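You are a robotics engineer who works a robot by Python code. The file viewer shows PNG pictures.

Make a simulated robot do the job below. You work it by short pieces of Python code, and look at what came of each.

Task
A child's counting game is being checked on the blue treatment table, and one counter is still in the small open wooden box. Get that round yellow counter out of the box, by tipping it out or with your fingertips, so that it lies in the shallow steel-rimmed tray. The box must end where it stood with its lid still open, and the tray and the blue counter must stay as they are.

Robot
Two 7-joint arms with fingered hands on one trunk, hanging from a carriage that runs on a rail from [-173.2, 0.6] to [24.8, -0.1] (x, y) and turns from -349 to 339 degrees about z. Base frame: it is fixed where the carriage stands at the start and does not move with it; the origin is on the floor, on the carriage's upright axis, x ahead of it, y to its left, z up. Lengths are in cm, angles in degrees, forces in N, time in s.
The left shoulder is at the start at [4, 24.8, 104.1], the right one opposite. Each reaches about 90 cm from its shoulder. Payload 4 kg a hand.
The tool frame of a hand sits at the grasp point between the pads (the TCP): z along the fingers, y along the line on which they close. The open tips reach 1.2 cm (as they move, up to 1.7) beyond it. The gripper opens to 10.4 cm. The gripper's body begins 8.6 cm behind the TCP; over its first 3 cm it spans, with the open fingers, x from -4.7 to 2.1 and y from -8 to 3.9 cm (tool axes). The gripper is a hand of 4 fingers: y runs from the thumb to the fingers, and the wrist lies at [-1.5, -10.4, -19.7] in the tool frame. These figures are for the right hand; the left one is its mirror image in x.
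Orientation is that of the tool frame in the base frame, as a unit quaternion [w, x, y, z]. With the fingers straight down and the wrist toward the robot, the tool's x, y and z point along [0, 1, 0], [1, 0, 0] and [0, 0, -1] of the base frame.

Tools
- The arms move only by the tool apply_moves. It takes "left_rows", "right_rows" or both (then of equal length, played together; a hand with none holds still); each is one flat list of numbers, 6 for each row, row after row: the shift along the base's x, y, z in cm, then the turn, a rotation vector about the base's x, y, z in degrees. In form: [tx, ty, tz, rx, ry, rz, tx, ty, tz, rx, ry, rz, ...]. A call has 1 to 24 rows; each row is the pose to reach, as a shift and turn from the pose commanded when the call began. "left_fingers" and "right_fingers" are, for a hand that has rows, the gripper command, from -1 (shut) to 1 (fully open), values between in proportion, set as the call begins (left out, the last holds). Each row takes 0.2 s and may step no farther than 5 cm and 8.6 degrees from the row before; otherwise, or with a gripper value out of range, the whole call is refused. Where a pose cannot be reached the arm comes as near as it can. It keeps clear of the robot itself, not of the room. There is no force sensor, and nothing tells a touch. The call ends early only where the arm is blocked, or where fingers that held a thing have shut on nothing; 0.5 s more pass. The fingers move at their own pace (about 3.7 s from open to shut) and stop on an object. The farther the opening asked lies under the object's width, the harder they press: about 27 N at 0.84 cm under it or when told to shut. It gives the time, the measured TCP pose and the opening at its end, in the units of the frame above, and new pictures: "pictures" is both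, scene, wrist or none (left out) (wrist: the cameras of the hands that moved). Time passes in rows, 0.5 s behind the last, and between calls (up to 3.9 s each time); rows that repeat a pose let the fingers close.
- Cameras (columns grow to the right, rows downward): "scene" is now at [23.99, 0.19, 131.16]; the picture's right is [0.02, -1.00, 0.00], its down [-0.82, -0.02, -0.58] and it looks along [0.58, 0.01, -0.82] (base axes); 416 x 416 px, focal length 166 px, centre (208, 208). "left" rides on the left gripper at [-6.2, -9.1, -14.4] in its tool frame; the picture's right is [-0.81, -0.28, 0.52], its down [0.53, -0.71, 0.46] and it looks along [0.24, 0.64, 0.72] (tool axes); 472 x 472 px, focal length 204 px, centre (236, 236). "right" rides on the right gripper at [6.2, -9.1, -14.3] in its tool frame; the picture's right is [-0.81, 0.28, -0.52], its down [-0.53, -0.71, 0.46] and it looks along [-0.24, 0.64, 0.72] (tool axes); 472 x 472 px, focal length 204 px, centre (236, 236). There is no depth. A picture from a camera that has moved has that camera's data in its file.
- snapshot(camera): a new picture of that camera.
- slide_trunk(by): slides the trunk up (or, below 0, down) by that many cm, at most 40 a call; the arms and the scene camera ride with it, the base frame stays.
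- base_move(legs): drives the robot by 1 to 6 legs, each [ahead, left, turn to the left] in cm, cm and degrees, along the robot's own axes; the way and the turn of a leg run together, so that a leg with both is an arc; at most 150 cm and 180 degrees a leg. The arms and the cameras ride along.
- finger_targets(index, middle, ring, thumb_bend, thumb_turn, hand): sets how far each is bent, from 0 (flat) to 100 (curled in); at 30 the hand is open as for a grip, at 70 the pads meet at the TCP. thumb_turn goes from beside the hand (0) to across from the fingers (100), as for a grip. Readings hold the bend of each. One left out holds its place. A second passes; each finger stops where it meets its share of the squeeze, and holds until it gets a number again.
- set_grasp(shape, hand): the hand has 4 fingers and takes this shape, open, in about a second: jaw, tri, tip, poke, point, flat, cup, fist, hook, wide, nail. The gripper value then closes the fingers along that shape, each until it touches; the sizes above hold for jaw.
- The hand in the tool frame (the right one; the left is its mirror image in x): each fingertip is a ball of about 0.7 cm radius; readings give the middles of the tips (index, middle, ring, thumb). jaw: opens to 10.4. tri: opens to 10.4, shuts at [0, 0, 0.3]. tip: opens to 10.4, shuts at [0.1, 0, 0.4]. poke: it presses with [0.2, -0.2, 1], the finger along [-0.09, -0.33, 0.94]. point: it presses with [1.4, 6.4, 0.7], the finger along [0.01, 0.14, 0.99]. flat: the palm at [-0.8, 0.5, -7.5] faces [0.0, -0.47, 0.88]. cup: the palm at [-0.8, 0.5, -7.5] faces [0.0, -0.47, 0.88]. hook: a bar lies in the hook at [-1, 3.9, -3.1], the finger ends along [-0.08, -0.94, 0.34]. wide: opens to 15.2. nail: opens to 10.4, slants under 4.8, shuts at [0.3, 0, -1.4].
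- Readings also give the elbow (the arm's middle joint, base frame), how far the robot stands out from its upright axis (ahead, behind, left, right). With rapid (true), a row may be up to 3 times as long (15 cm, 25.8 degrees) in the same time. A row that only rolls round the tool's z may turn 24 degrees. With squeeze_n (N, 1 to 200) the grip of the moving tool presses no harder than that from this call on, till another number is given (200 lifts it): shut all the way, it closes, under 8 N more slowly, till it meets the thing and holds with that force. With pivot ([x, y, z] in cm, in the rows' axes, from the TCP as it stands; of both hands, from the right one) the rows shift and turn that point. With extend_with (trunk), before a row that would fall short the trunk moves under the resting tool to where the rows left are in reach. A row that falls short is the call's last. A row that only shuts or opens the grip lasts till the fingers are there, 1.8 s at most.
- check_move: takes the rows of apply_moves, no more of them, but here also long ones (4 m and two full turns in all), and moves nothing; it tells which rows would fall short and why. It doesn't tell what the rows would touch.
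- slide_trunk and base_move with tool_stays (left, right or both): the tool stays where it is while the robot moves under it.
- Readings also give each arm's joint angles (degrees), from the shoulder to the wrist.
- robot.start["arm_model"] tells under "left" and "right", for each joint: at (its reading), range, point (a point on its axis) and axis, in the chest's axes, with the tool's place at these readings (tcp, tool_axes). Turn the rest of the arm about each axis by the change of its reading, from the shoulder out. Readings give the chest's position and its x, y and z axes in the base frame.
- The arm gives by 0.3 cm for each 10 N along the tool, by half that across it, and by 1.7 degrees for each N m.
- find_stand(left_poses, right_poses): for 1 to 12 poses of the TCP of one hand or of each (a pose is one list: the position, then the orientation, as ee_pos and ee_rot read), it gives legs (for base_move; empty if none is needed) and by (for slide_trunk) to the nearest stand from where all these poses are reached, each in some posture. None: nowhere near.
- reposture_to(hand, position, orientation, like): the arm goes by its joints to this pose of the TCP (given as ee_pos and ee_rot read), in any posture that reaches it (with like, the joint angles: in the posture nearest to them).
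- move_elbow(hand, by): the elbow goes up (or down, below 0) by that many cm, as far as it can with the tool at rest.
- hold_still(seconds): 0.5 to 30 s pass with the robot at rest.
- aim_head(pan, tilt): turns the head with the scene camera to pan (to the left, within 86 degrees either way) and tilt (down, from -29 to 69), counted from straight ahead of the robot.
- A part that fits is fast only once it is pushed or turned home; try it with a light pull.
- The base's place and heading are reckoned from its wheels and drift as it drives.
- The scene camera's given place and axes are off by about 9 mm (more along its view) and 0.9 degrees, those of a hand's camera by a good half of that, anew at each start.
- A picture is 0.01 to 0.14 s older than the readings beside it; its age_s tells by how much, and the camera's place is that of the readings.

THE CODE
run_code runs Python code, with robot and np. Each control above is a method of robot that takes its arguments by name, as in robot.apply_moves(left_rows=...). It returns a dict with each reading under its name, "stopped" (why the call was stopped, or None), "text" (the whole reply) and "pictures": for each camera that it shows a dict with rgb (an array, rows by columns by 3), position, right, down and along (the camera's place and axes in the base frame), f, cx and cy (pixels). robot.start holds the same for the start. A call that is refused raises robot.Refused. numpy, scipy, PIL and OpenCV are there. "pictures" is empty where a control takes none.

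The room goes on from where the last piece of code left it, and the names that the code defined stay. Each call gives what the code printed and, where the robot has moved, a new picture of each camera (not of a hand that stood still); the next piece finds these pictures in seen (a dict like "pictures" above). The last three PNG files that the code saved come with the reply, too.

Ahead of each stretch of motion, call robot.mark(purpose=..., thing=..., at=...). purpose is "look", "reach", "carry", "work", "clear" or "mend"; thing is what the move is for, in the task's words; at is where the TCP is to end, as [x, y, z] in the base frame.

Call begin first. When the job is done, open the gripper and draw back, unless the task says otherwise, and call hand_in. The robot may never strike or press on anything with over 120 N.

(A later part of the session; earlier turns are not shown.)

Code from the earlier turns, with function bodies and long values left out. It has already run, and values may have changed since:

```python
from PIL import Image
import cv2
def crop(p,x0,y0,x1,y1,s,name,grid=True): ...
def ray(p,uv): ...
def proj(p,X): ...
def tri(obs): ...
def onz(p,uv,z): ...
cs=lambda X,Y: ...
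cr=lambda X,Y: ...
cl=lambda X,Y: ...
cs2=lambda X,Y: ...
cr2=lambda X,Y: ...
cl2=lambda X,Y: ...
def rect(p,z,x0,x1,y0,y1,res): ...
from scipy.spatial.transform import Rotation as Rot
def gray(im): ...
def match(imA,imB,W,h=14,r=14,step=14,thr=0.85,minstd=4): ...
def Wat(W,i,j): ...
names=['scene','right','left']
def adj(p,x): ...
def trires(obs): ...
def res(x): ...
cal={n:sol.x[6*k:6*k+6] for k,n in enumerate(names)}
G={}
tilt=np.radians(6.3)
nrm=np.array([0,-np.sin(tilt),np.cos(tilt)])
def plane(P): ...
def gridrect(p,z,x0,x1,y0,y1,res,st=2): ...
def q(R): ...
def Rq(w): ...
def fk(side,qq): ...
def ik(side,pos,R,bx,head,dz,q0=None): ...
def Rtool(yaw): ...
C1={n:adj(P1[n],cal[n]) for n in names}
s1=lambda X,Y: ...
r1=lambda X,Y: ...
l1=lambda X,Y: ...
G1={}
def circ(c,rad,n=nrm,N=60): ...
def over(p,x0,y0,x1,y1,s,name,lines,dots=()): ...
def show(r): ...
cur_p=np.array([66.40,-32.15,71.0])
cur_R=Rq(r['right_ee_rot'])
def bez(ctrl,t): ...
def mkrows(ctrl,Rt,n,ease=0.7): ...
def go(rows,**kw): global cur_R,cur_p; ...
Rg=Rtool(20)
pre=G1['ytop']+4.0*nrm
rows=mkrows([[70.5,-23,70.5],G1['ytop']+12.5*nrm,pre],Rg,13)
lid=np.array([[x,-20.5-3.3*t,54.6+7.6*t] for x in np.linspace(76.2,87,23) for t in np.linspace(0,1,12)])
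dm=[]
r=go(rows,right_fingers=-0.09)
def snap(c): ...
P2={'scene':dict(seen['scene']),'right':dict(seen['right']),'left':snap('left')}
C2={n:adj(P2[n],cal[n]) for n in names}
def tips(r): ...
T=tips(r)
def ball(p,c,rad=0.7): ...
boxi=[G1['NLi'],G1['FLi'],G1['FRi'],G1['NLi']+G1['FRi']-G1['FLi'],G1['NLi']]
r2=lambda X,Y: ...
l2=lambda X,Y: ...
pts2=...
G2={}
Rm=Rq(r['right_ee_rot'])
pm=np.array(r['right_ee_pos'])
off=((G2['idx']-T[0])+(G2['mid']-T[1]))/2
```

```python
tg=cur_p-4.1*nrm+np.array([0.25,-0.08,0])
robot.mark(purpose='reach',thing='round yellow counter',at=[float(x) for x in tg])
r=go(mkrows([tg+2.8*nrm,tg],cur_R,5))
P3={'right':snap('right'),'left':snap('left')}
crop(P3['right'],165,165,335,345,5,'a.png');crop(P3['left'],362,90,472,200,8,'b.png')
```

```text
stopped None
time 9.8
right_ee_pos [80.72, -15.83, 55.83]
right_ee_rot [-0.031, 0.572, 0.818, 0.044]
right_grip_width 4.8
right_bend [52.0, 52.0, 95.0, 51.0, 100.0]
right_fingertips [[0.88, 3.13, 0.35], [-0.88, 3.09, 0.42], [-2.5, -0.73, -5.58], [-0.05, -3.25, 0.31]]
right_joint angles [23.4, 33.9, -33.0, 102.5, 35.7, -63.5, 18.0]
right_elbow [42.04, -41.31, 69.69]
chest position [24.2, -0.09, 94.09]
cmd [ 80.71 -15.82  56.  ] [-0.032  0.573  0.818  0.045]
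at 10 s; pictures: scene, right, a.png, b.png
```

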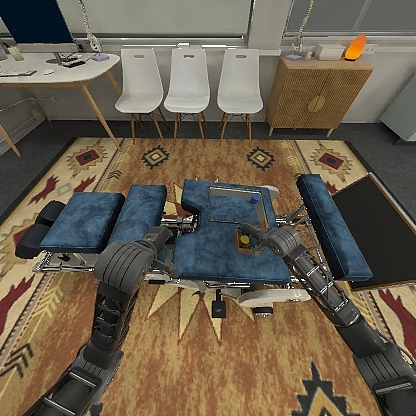

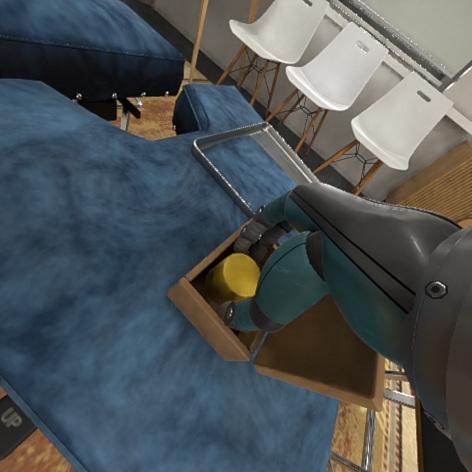

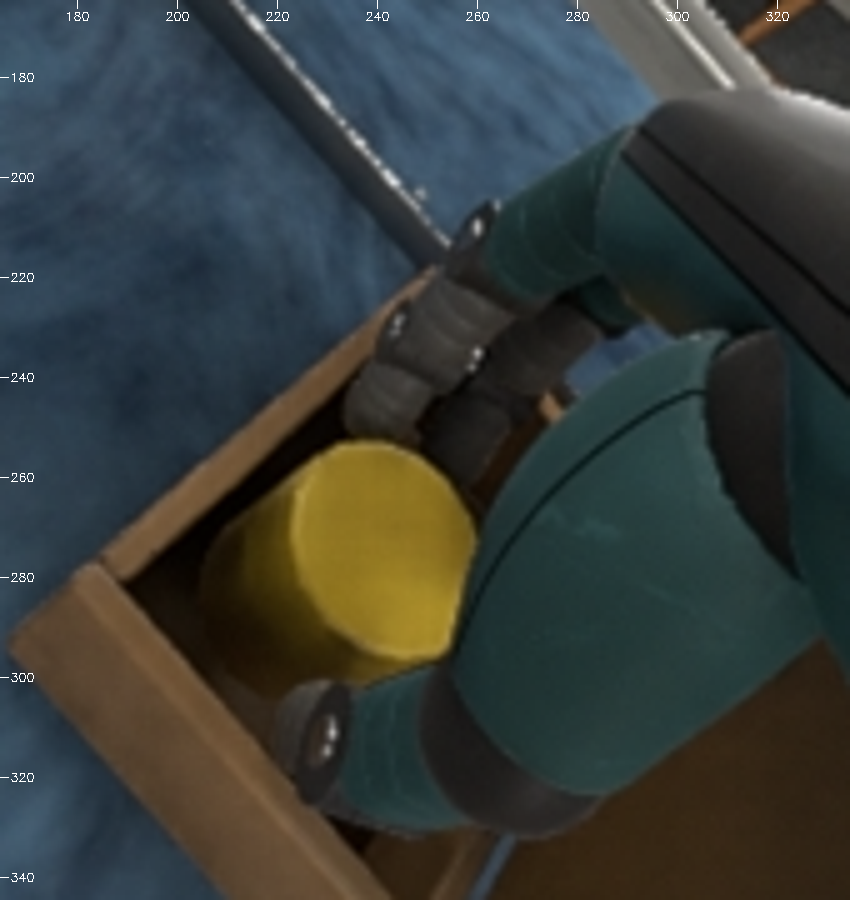

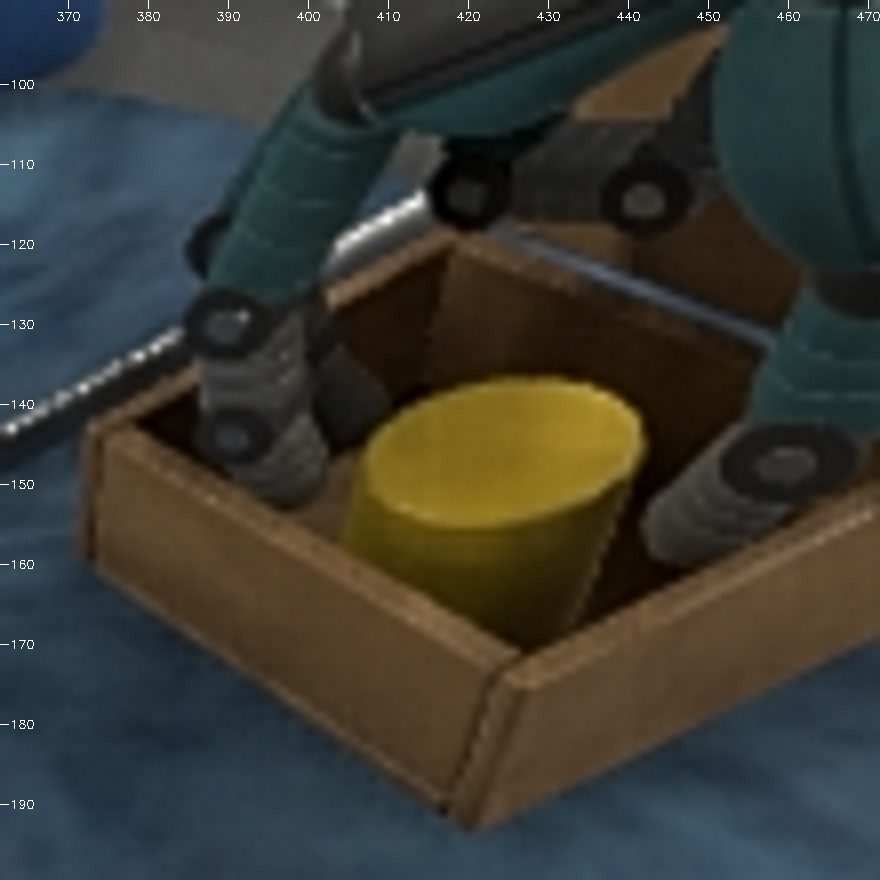

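```python
r=go(np.zeros((1,6)),right_fingers=-1,squeeze_n=10)
rg=r
P4={'right':snap('right'),'left':snap('left')}
crop(P4['right'],165,165,335,345,5,'a.png');crop(P4['left'],362,90,472,200,8,'b.png')
```

```text
stopped None
time 11.3
right_ee_pos [80.73, -15.85, 55.83]
right_ee_rot [-0.031, 0.572, 0.818, 0.044]
right_grip_width 3.28
right_bend [57.0, 58.0, 99.0, 57.0, 100.0]
right_fingertips [[0.94, 2.49, 0.31], [-0.91, 2.36, 0.41], [-2.47, -0.68, -6.13], [-0.02, -2.47, 0.32]]
right_joint angles [23.4, 33.9, -33.0, 102.5, 35.7, -63.5, 18.0]
right_elbow [42.04, -41.31, 69.69]
chest position [24.18, -0.09, 94.09]
cmd [ 80.71 -15.82  56.  ] [-0.032  0.573  0.818  0.045]
at 11 s; pictures: scene, right, a.png, b.png
```

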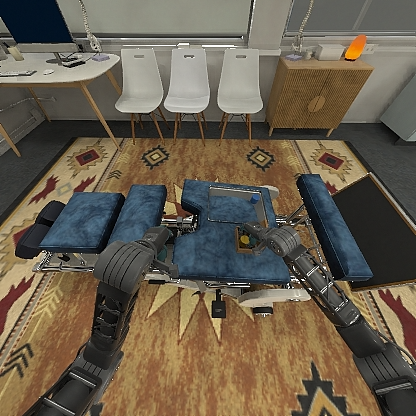

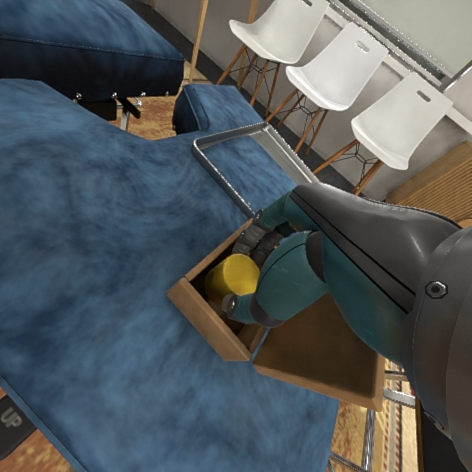

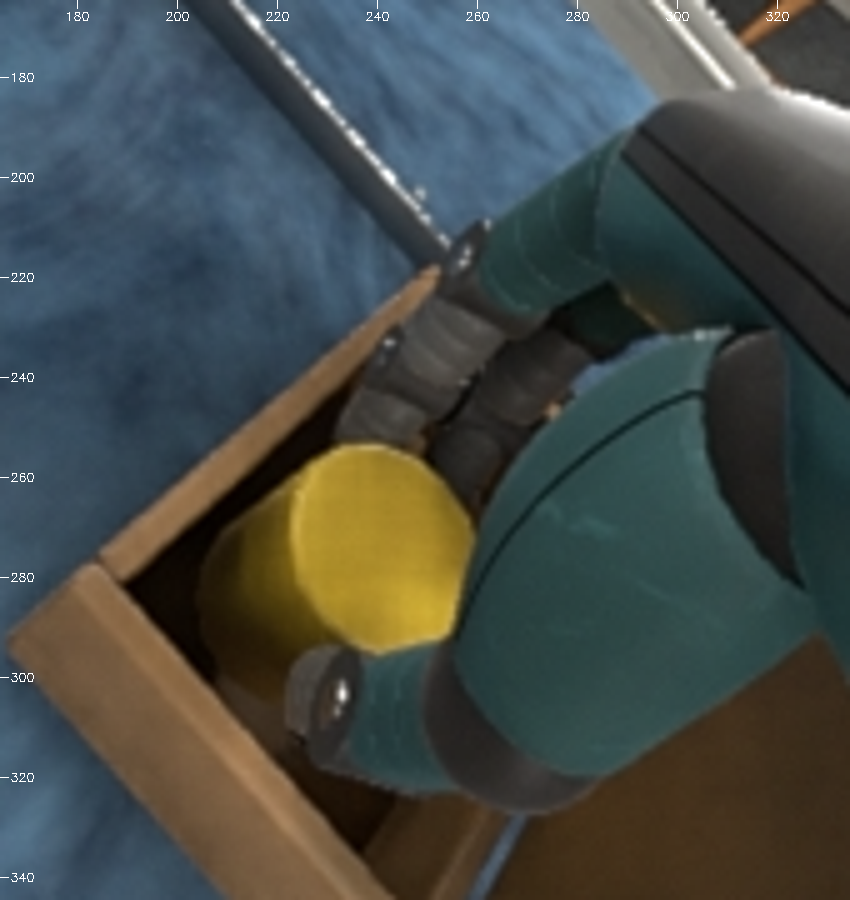

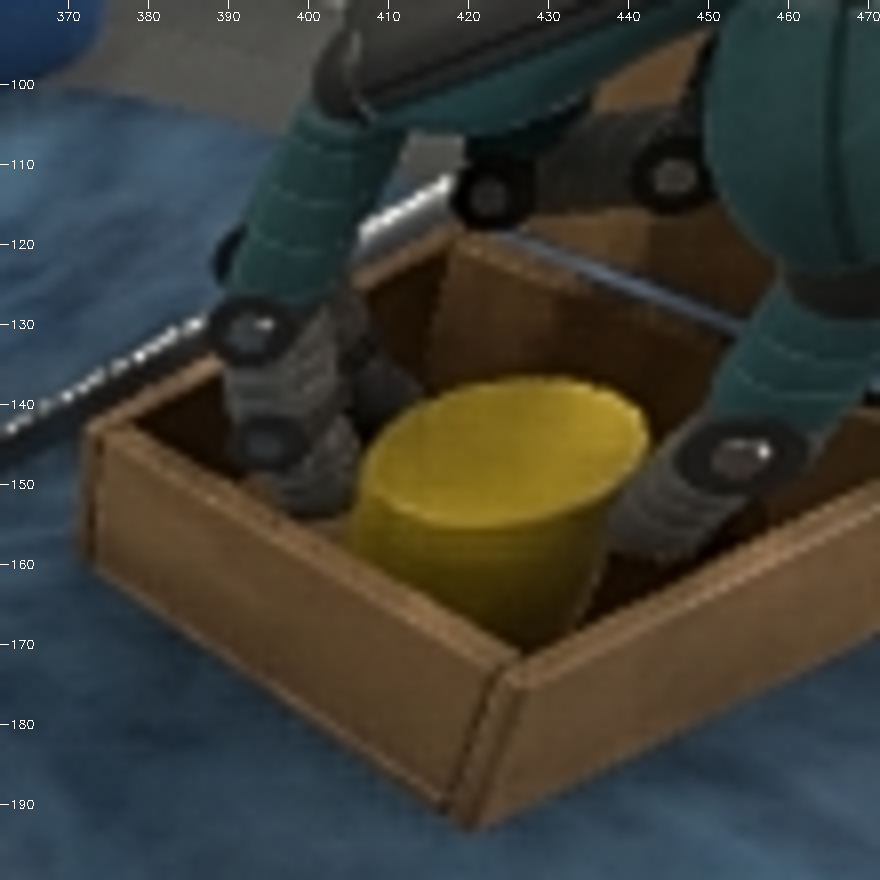

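```python
grasp_p=cur_p.copy()
place=grasp_p+np.array([18.3,3.0,3.0*np.tan(tilt)])-0.38*nrm
print(place)
robot.mark(purpose='carry',thing='round yellow counter',at=[float(x) for x in place])
r=go(mkrows([grasp_p+4*nrm,grasp_p+5.5*nrm+[0.8,0.1,0]],cur_R,5))
P5={'right':snap('right'),'left':snap('left')}
crop(P5['right'],165,165,335,345,5,'a.png');crop(P5['left'],342,60,472,200,7,'b.png')
```

```text
[ 99.00949772 -12.77422126  55.95046065]
stopped None
time 12.7
right_ee_pos [81.52, -16.34, 61.38]
right_ee_rot [-0.031, 0.572, 0.818, 0.044]
right_grip_width 3.28
right_bend [57.0, 58.0, 100.0, 57.0, 100.0]
right_fingertips [[0.96, 2.34, 0.41], [-0.91, 2.36, 0.41], [-2.5, -0.47, -6.65], [-0.02, -2.47, 0.32]]
right_joint angles [27.8, 34.8, -31.0, 105.4, 39.2, -70.2, 18.5]
right_elbow [43.96, -42.18, 71.09]
chest position [24.18, -0.09, 94.09]
cmd [ 81.51 -16.32  61.46] [-0.032  0.573  0.818  0.045]
at 13 s; pictures: scene, right, a.png, b.png
```

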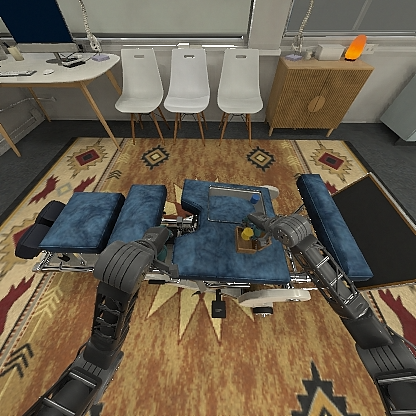

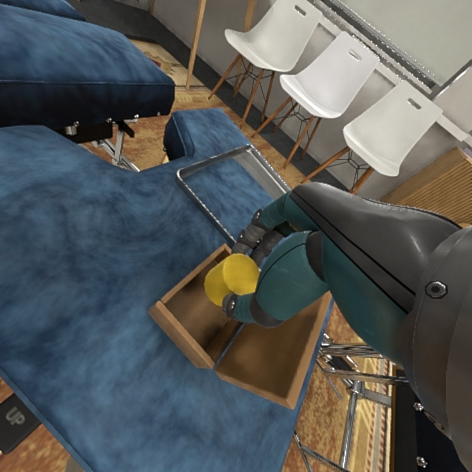

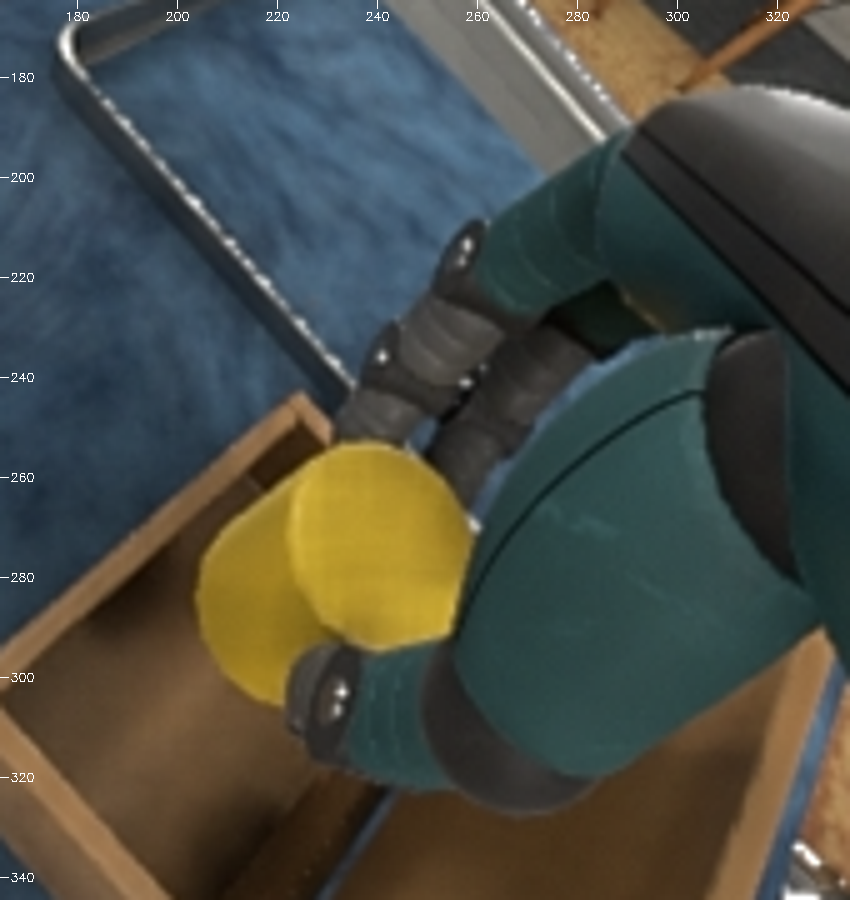

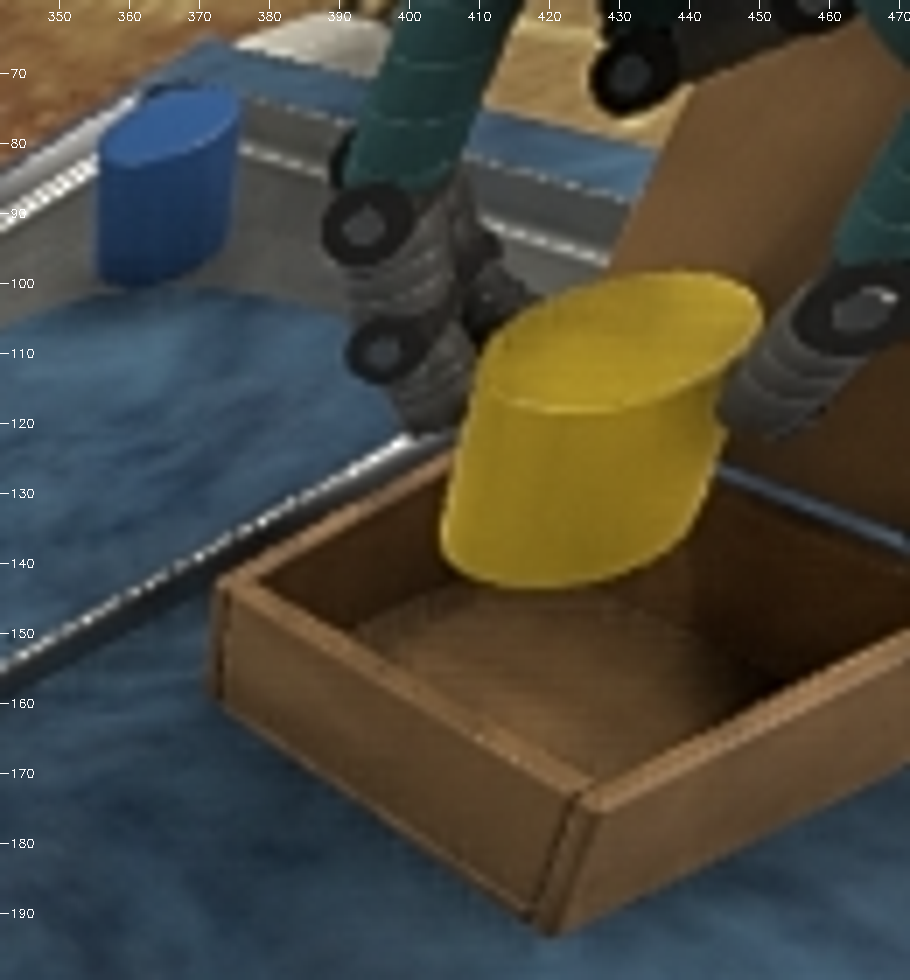

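```python
C5={n:adj(P5[n],cal[n]) for n in P5}
fl0=G1['btop']-3.85*nrm
Image.fromarray(np.hstack([gridrect(c,plane(fl0),87,115,-31,3,1/16,4) for c in [C1['scene'],C1['right'],C1['left']]])).save('a.png')
Image.fromarray(np.hstack([gridrect(c,plane(fl0+1.4*nrm),87,115,-31,3,1/16,4) for c in [C1['scene'],C1['right'],C1['left']]])).save('b.png')
yt,e=tri([(C5['right'],(165+381/5,165+548/5)),(C5['left'],(342+620/7,60+343/7))]);print(yt,e)
over(C5['left'],342,60,472,200,7,'c.png',[circ(yt,1.93),circ(yt-3.85*nrm,1.93),circ(G1['btop'],1.93),circ(fl0,1.93)])
```

```text
[ 81.34787261 -16.4879146   61.38685779] [array([ 0.4, -0.6]), array([0.4, 0.3])]
at 13 s; pictures: a.png, b.png, c.png
```

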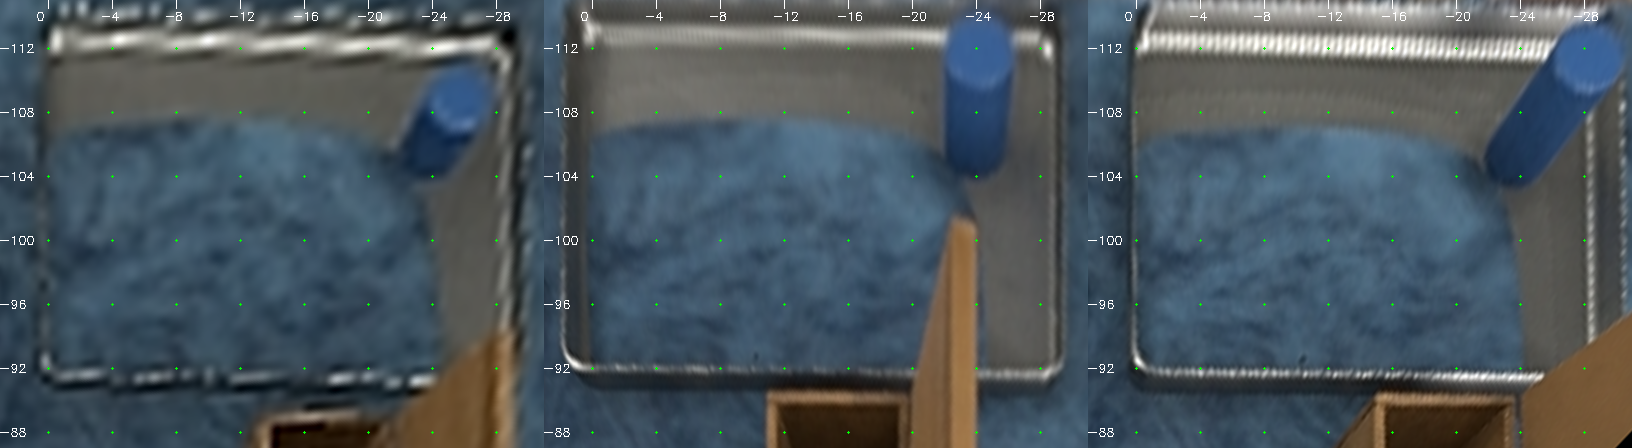

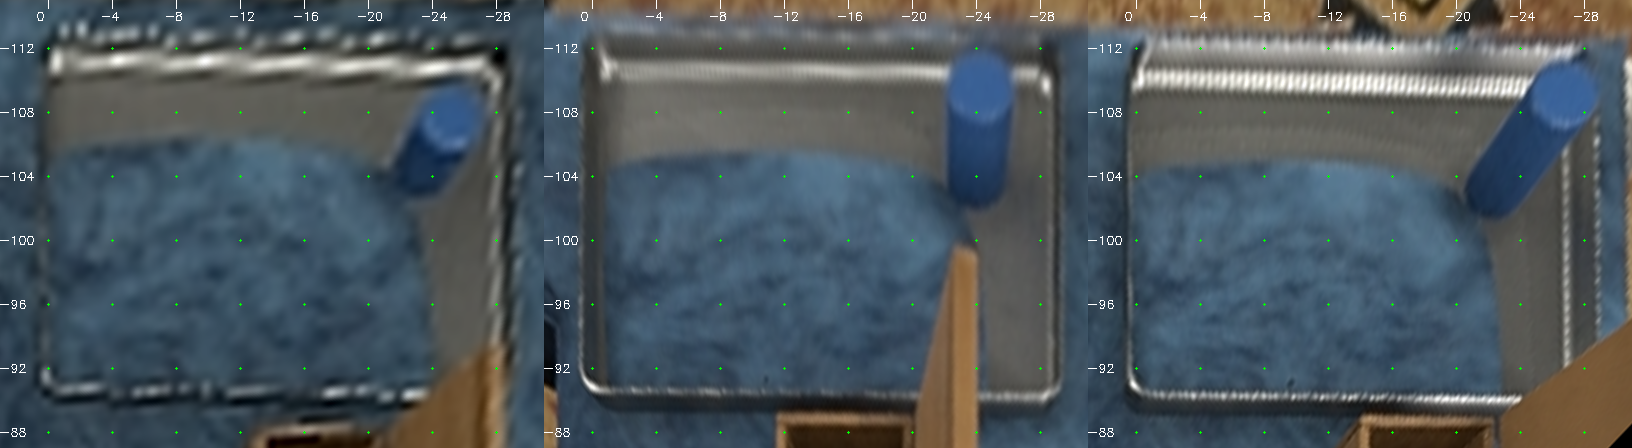

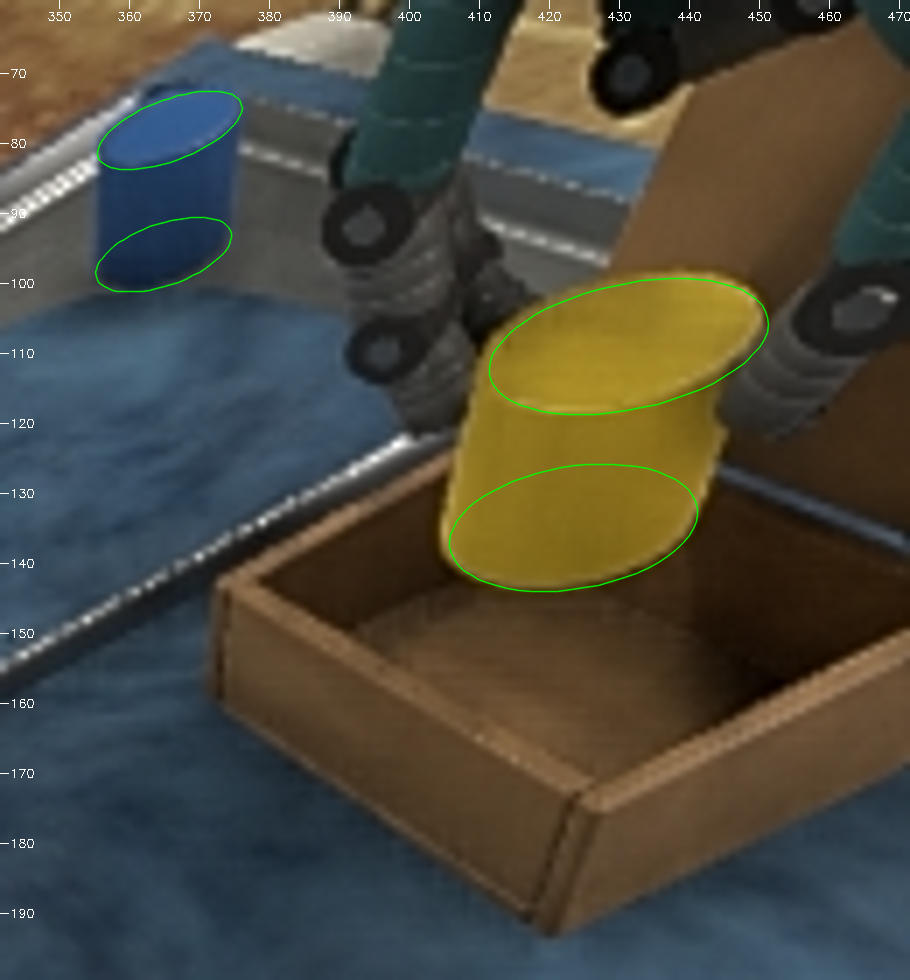

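```python
place=np.array([99.3,-12.8,55.8])
rowsA=mkrows([cur_p+[7,1.8,1.2],place+7.0*nrm,place+0.9*nrm],cur_R,10,ease=0.7)
rows=np.vstack([rowsA,np.r_[place+0.35*nrm-cur_p,0,0,0],np.r_[place-cur_p,0,0,0]])
print((rows[:,:3]+cur_p).round(1))
c=robot.check_move(right_rows=[float(x) for x in rows.ravel()]);print(c['text'])
assert 'every row is in reach' in c['text']
robot.mark(purpose='carry',thing='round yellow counter',at=[float(x) for x in place])
r=go(rows)
P6={'right':snap('right'),'left':snap('left')}
crop(P6['right'],165,165,335,345,5,'a.png');crop(P6['left'],280,50,420,170,7,'b.png')
```

```text
[[ 82.6 -16.1  61.6]
 [ 84.5 -15.6  61.9]
 [ 87.  -15.2  62.1]
 [ 90.  -14.7  62.1]
 [ 93.  -14.2  61.8]
 [ 95.7 -13.8  61.1]
 [ 97.6 -13.4  60.1]
 [ 98.8 -13.2  58.8]
 [ 99.2 -13.   57.6]
 [ 99.3 -12.9  56.7]
 [ 99.3 -12.8  56.1]
 [ 99.3 -12.8  55.8]]
every row is in reach
right fingertips at the last pose, as now bent (base frame): [[101.2, -11.2, 55.5], [101.8, -12.9, 55.3], [99.8, -16.0, 62.0], [97.0, -13.7, 55.3]]
stopped None
time 15.4
right_ee_pos [99.38, -12.85, 56.0]
right_ee_rot [-0.031, 0.571, 0.819, 0.046]
right_grip_width 3.4
right_bend [58.0, 59.0, 100.0, 57.0, 100.0]
right_fingertips [[0.96, 2.34, 0.41], [-0.91, 2.23, 0.34], [-2.5, -0.47, -6.65], [-0.02, -2.47, 0.32]]
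right_joint angles [53.8, 9.9, -35.7, 45.2, 42.1, -51.9, -4.2]
right_elbow [55.84, -28.48, 77.05]
chest position [24.22, -0.11, 94.11]
cmd [ 99.3 -12.8  55.8] [-0.032  0.573  0.818  0.045]
at 15 s; pictures: scene, right, a.png, b.png
```

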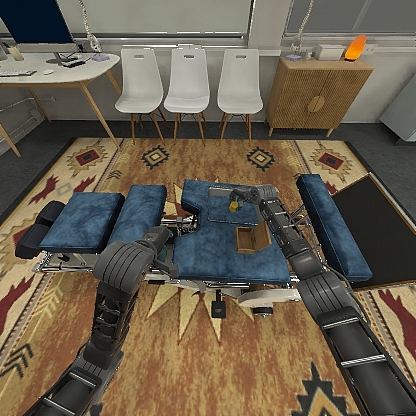

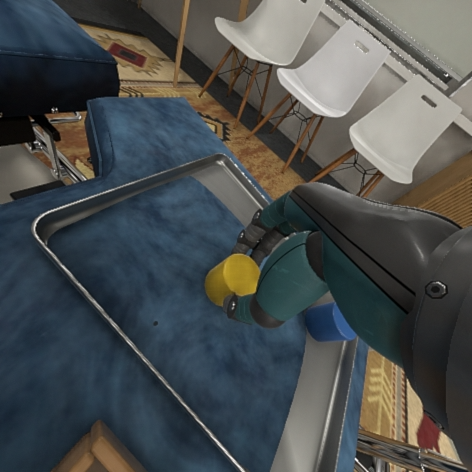

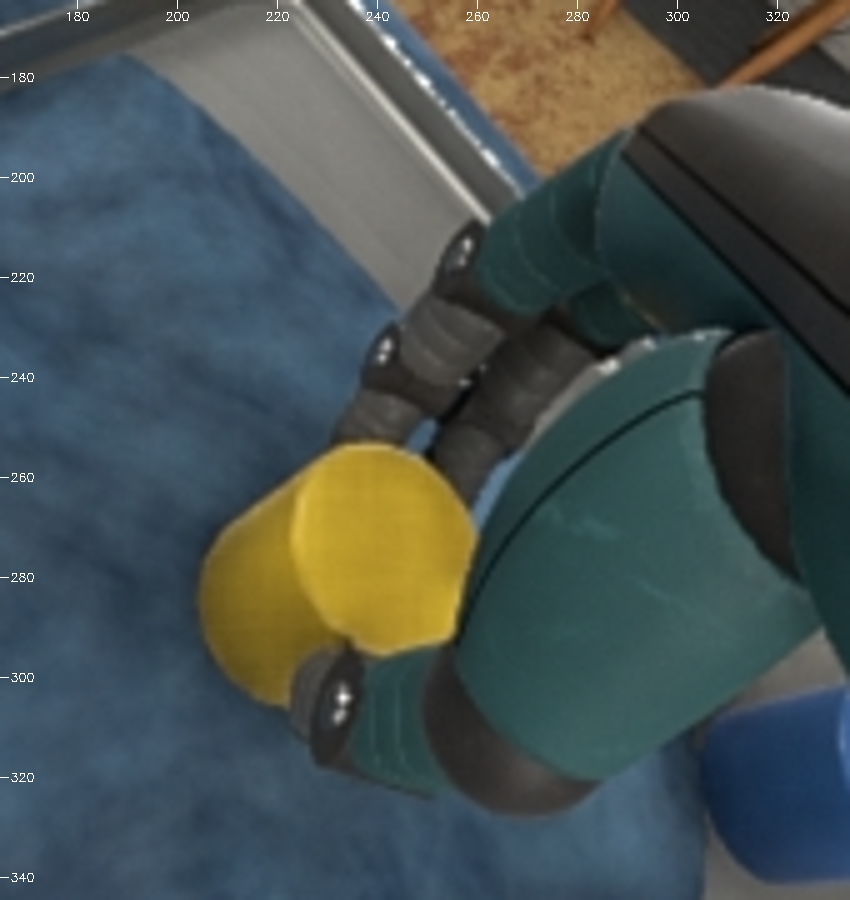

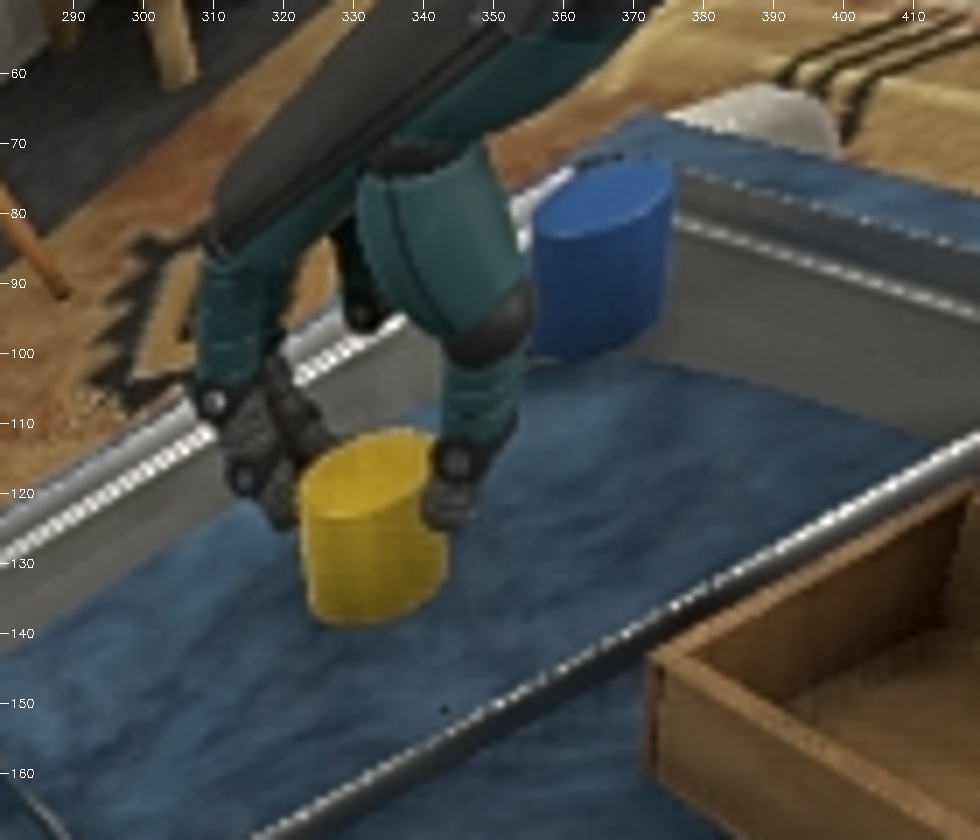

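```python
C6={n:adj(P6[n],cal[n]) for n in P6}
yt,e=tri([(C6['right'],(165+384/5,165+551/5)),(C6['left'],(280+373/7,50+474/7))]);print('ytop',yt,e,'above floor plane',(yt-fl0)@nrm)
def darkest(p,u,v):
    g=np.asarray(p['rgb']).astype(float).sum(-1)[v-3:v+4,u-3:u+4];w=np.clip(np.median(g)-g-12,0,None)
    yy,xx=np.mgrid[v-3:v+4,u-3:u+4];return ((w*xx).sum()/w.sum()+.5,(w*yy).sum()/w.sum()+.5)
d,e=tri([(C6['right'],darkest(P6['right'],156,323)),(C6['left'],darkest(P6['left'],343,151))]);print('dot',d,e,(d-fl0)@nrm)
A,Wt=rect(C6['right'],plane(fl0),88,112,-26,2,0.08);B,_=rect(C6['left'],plane(fl0),88,112,-26,2,0.08)
Image.fromarray(np.hstack([A,B])).resize((1400,600)).save('a.png')
def nb(im):
    g=cv2.cvtColor(im,cv2.COLOR_RGB2GRAY).astype(np.float32);return cv2.GaussianBlur(g,(0,0),2)-cv2.GaussianBlur(g,(0,0),10)
a,b=nb(A),nb(B)
for (x,y) in [(99,-7),(102,-7),(96,-8),(95,-12),(100,-4),(105,-5),(104,-8),(95,-16)]:
    i=int((112-x)/0.08);j=int((2-y)/0.08);h=22;rr=12
    m=cv2.matchTemplate(b[i-h-rr:i+h+rr+1,j-h-rr:j+h+rr+1],a[i-h:i+h+1,j-h:j+h+1],cv2.TM_CCOEFF_NORMED)
    u,v=np.unravel_index(m.argmax(),m.shape)
    X,e=tri([(C6['right'],proj(C6['right'],Wt[i,j])),(C6['left'],proj(C6['left'],Wt[i+u-rr,j+v-rr]))])
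    print(x,y,round(float(m.max()),2),X.round(2),round((X-fl0)@nrm,2),e)
def ymask(p):
    a=np.asarray(p['rgb']).astype(float);return (a[...,0]>a[...,2]*2.6)&(a[...,1]>a[...,0]*0.72)&(a[...,0]>60)
im5=np.asarray(P5['right']['rgb'])[240:320,195:275];im6=np.asarray(P6['right']['rgb'])[240:320,195:275]
Image.fromarray(np.hstack([im5,im6]).astype(np.uint8)).resize((1600,800),Image.BICUBIC).save('b.png')
over(C6['left'],310,95,365,150,16,'c.png',[circ(yt,1.93),circ(yt-3.85*nrm,1.93)])
```

```text
ytop [ 99.28143849 -12.86952884  56.0270954 ] [array([-0. ,  0.3]), array([-0.1,  0. ])] above floor plane 3.9105637127209962
dot [ 92.65275585 -10.47060505  52.18615055] [array([0. , 0.4]), array([-0.2,  0. ])] -0.17042975139672153
99 -7 0.97 [98.97 -7.   52.82] 0.08 [array([-0.1,  0.3]), array([-0.1, -0. ])]
102 -7 0.97 [101.91  -7.    52.79] 0.05 [array([-0.1,  0.4]), array([-0.2, -0.1])]
96 -8 0.97 [95.9  -8.05 52.85] 0.23 [array([-0. ,  0.1]), array([-0.,  0.])]
95 -12 0.89 [ 95.02 -11.96  52.32] 0.12 [array([-0.1, -0.5]), array([ 0.3, -0. ])]
100 -4 0.99 [99.86 -4.1  53.22] 0.15 [array([-0.1,  0.4]), array([-0.2, -0.1])]
105 -5 0.95 [104.91  -5.02  52.98] 0.02 [array([-0.3,  0.7]), array([-0.3, -0.2])]
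104 -8 0.92 [103.99  -8.02  52.56] -0.06 [array([-0.1,  0.4]), array([-0.2, -0.1])]
95 -16 0.89 [ 95.03 -15.9   51.88] 0.12 [array([-0.3, -0.9]), array([ 0.4, -0.1])]
at 15 s; pictures: a.png, b.png, c.png
```

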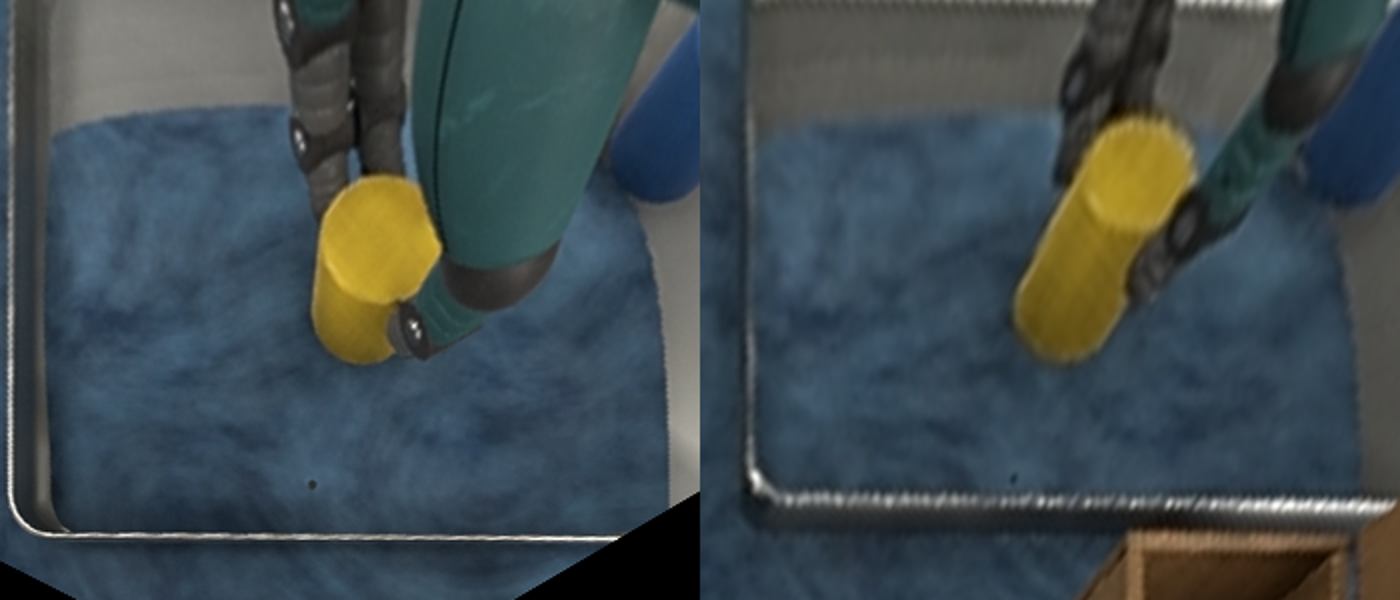

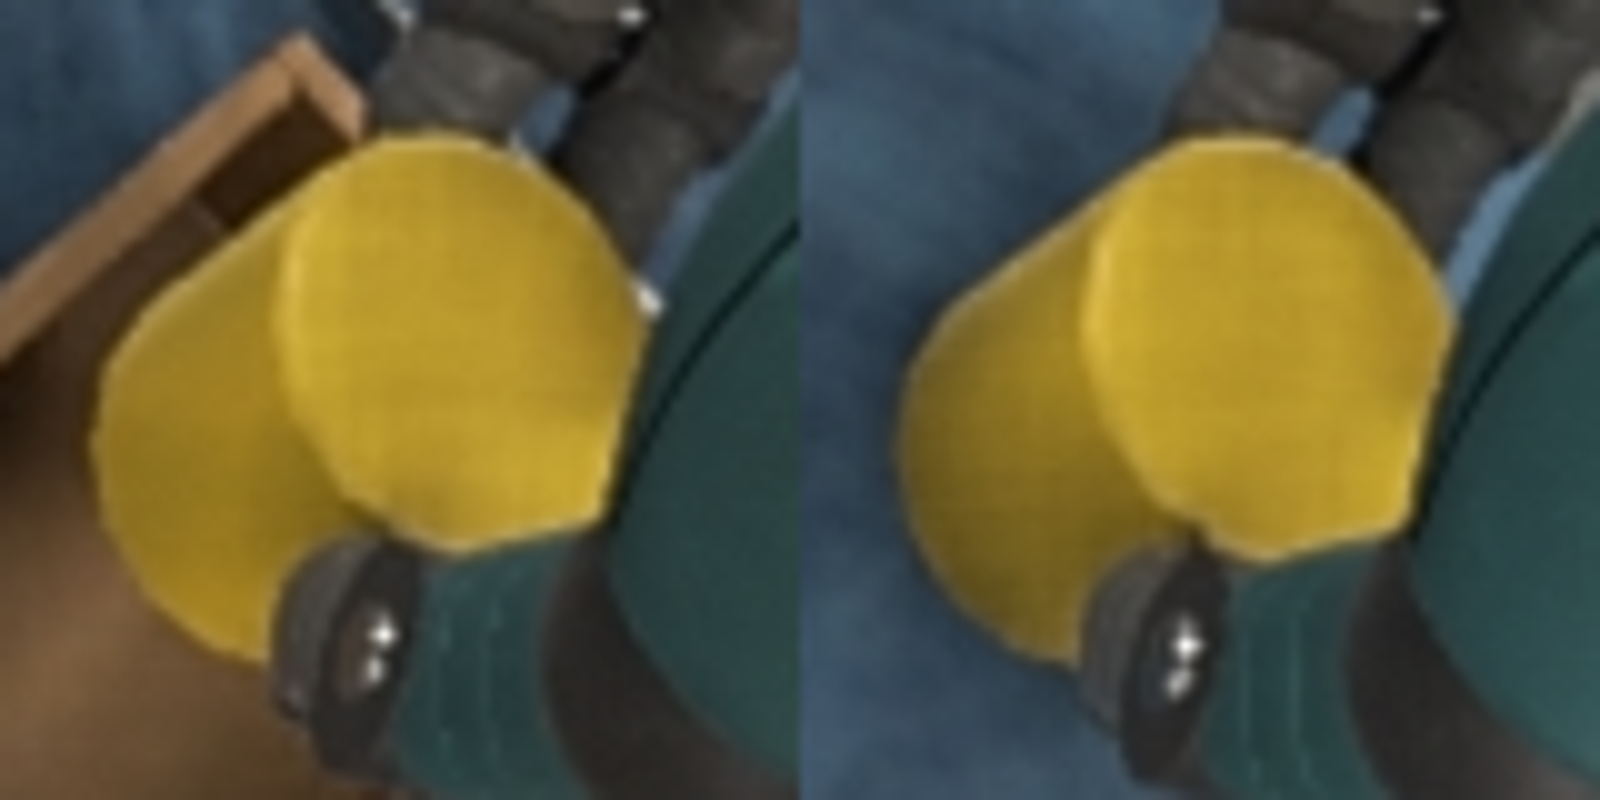

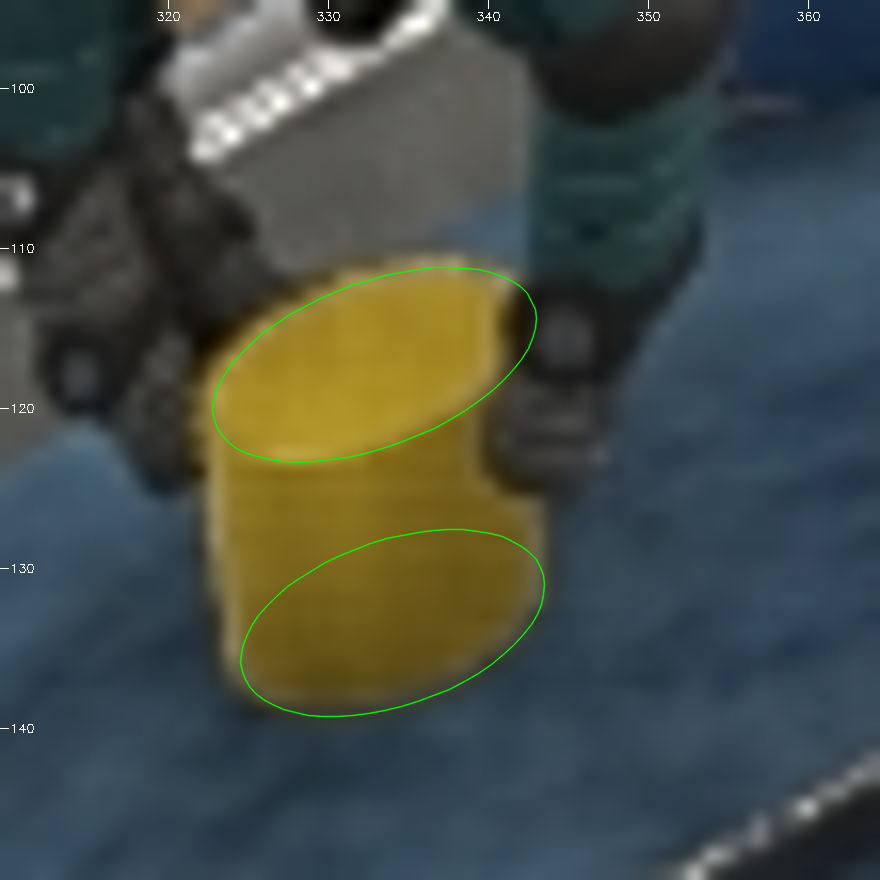

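```python
end=np.array([87.0,-17.0,75.0])
rows=np.vstack([np.zeros((3,6)),mkrows([cur_p+8*nrm,cur_p+16*nrm+[-3,0,0],end],cur_R,10)])
c=robot.check_move(right_rows=[float(x) for x in rows.ravel()]);print(c['text'])
assert 'every row is in reach' in c['text']
robot.mark(purpose='clear',thing='round yellow counter',at=[float(x) for x in end])
r=go(rows,right_fingers=1)
P7={n:snap(n) for n in names}
C7={n:adj(P7[n],cal[n]) for n in names}
L=[circ(yt,1.93),circ(G1['btop'],1.93),boxi,[G1['lidN'],G1['lidF']],[G['tNL'],G['tFL'],G['tFR']]]
over(C7['left'],252,40,472,205,5,'a.png',L)
over(C7['right'],110,140,330,380,4,'b.png',L)
over(C7['scene'],195,175,285,265,10,'c.png',L)
```

```text
every row is in reach
right fingertips at the last pose, as now bent (base frame): [[88.9, -15.4, 74.7], [89.4, -17.1, 74.6], [87.5, -20.2, 81.2], [84.7, -17.9, 74.5]]
stopped None
time 19.9
right_ee_pos [87.03, -16.93, 74.93]
right_ee_rot [-0.03, 0.572, 0.818, 0.045]
right_grip_width 9.57
right_bend [31.0, 30.0, 95.0, 34.0, 97.0]
right_fingertips [[0.88, 5.78, 0.31], [-0.9, 5.96, 0.39], [-2.53, -0.67, -5.57], [0.01, -5.89, 0.19]]
right_joint angles [47.1, 30.0, -29.0, 97.1, 46.2, -83.8, 15.7]
right_elbow [51.15, -39.81, 76.43]
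chest position [24.27, -0.08, 93.95]
cmd [ 87. -17.  75.] [-0.032  0.573  0.818  0.045]
at 21 s; pictures: scene, right, a.png, b.png, c.png
```

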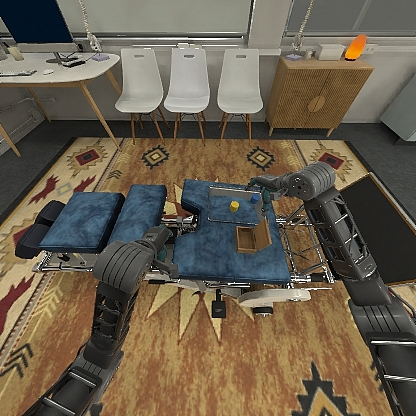

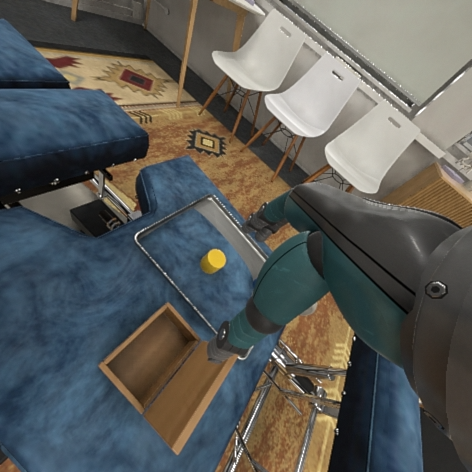

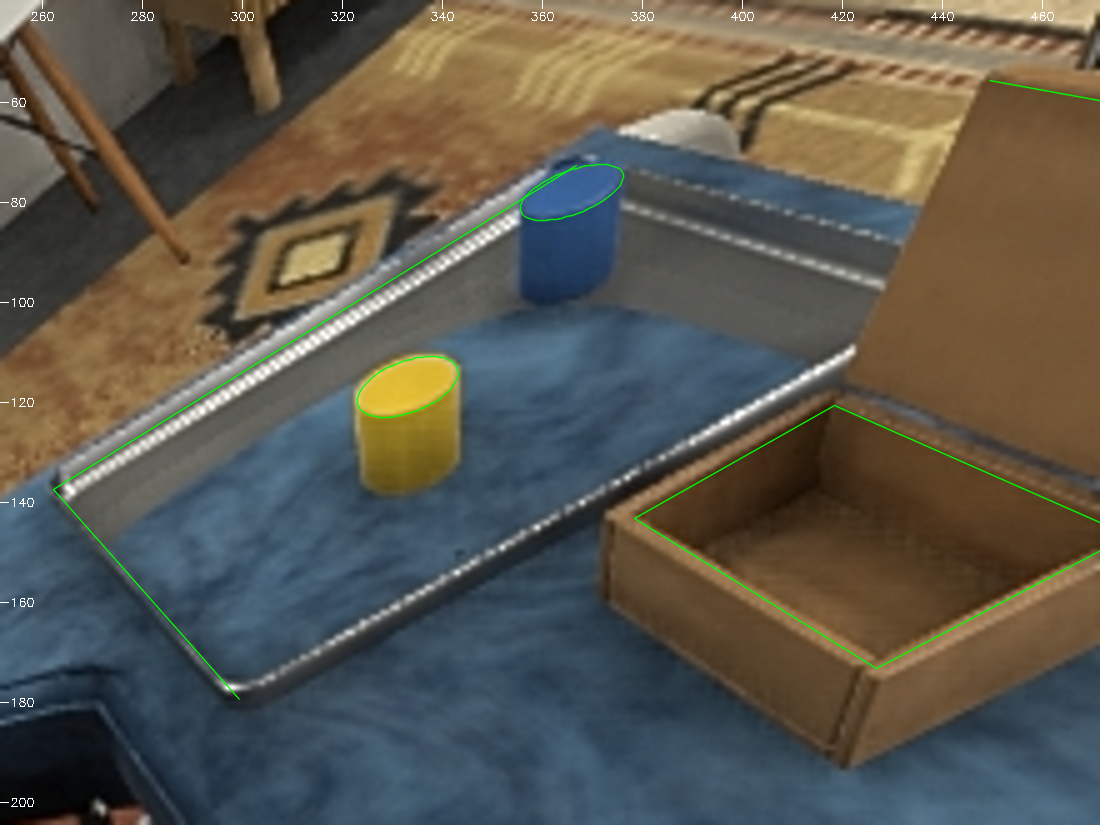

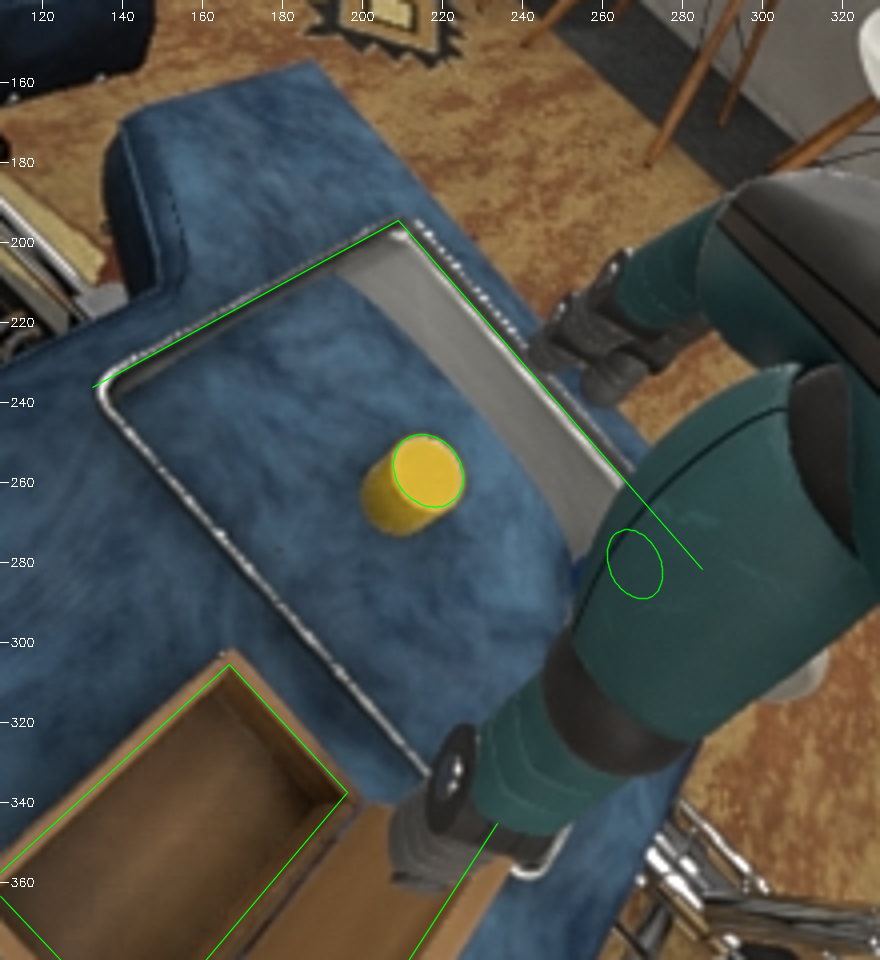

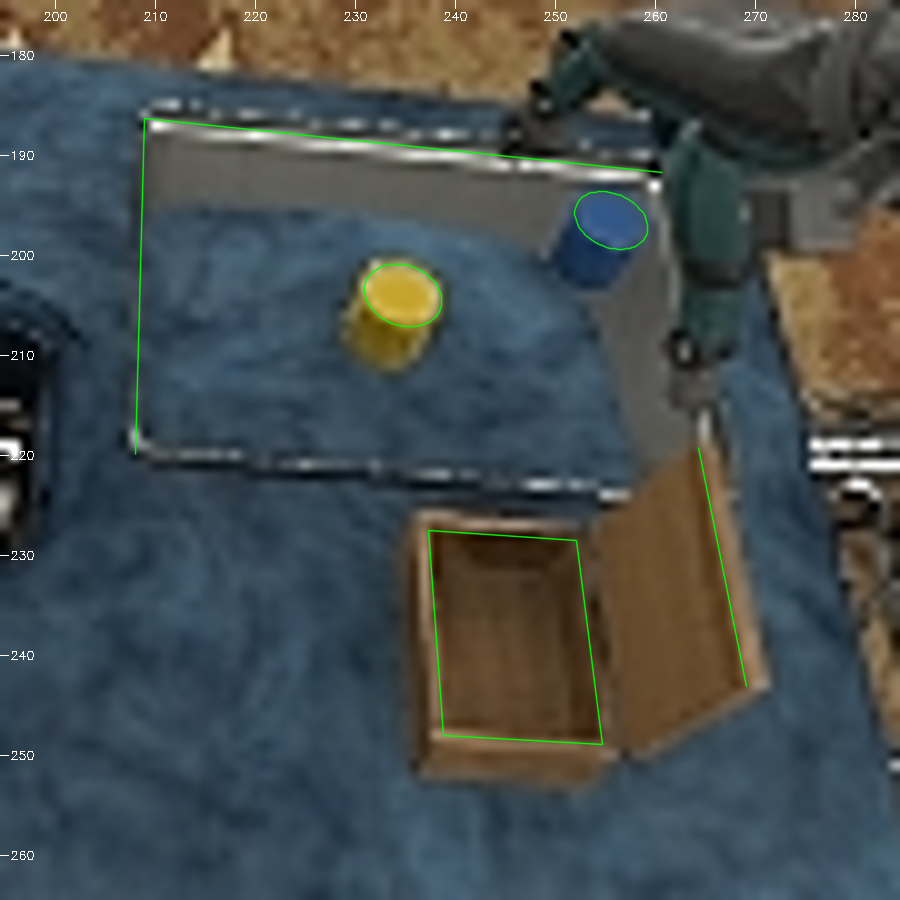

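Request:
hand_in()

```text
Handed in.
```

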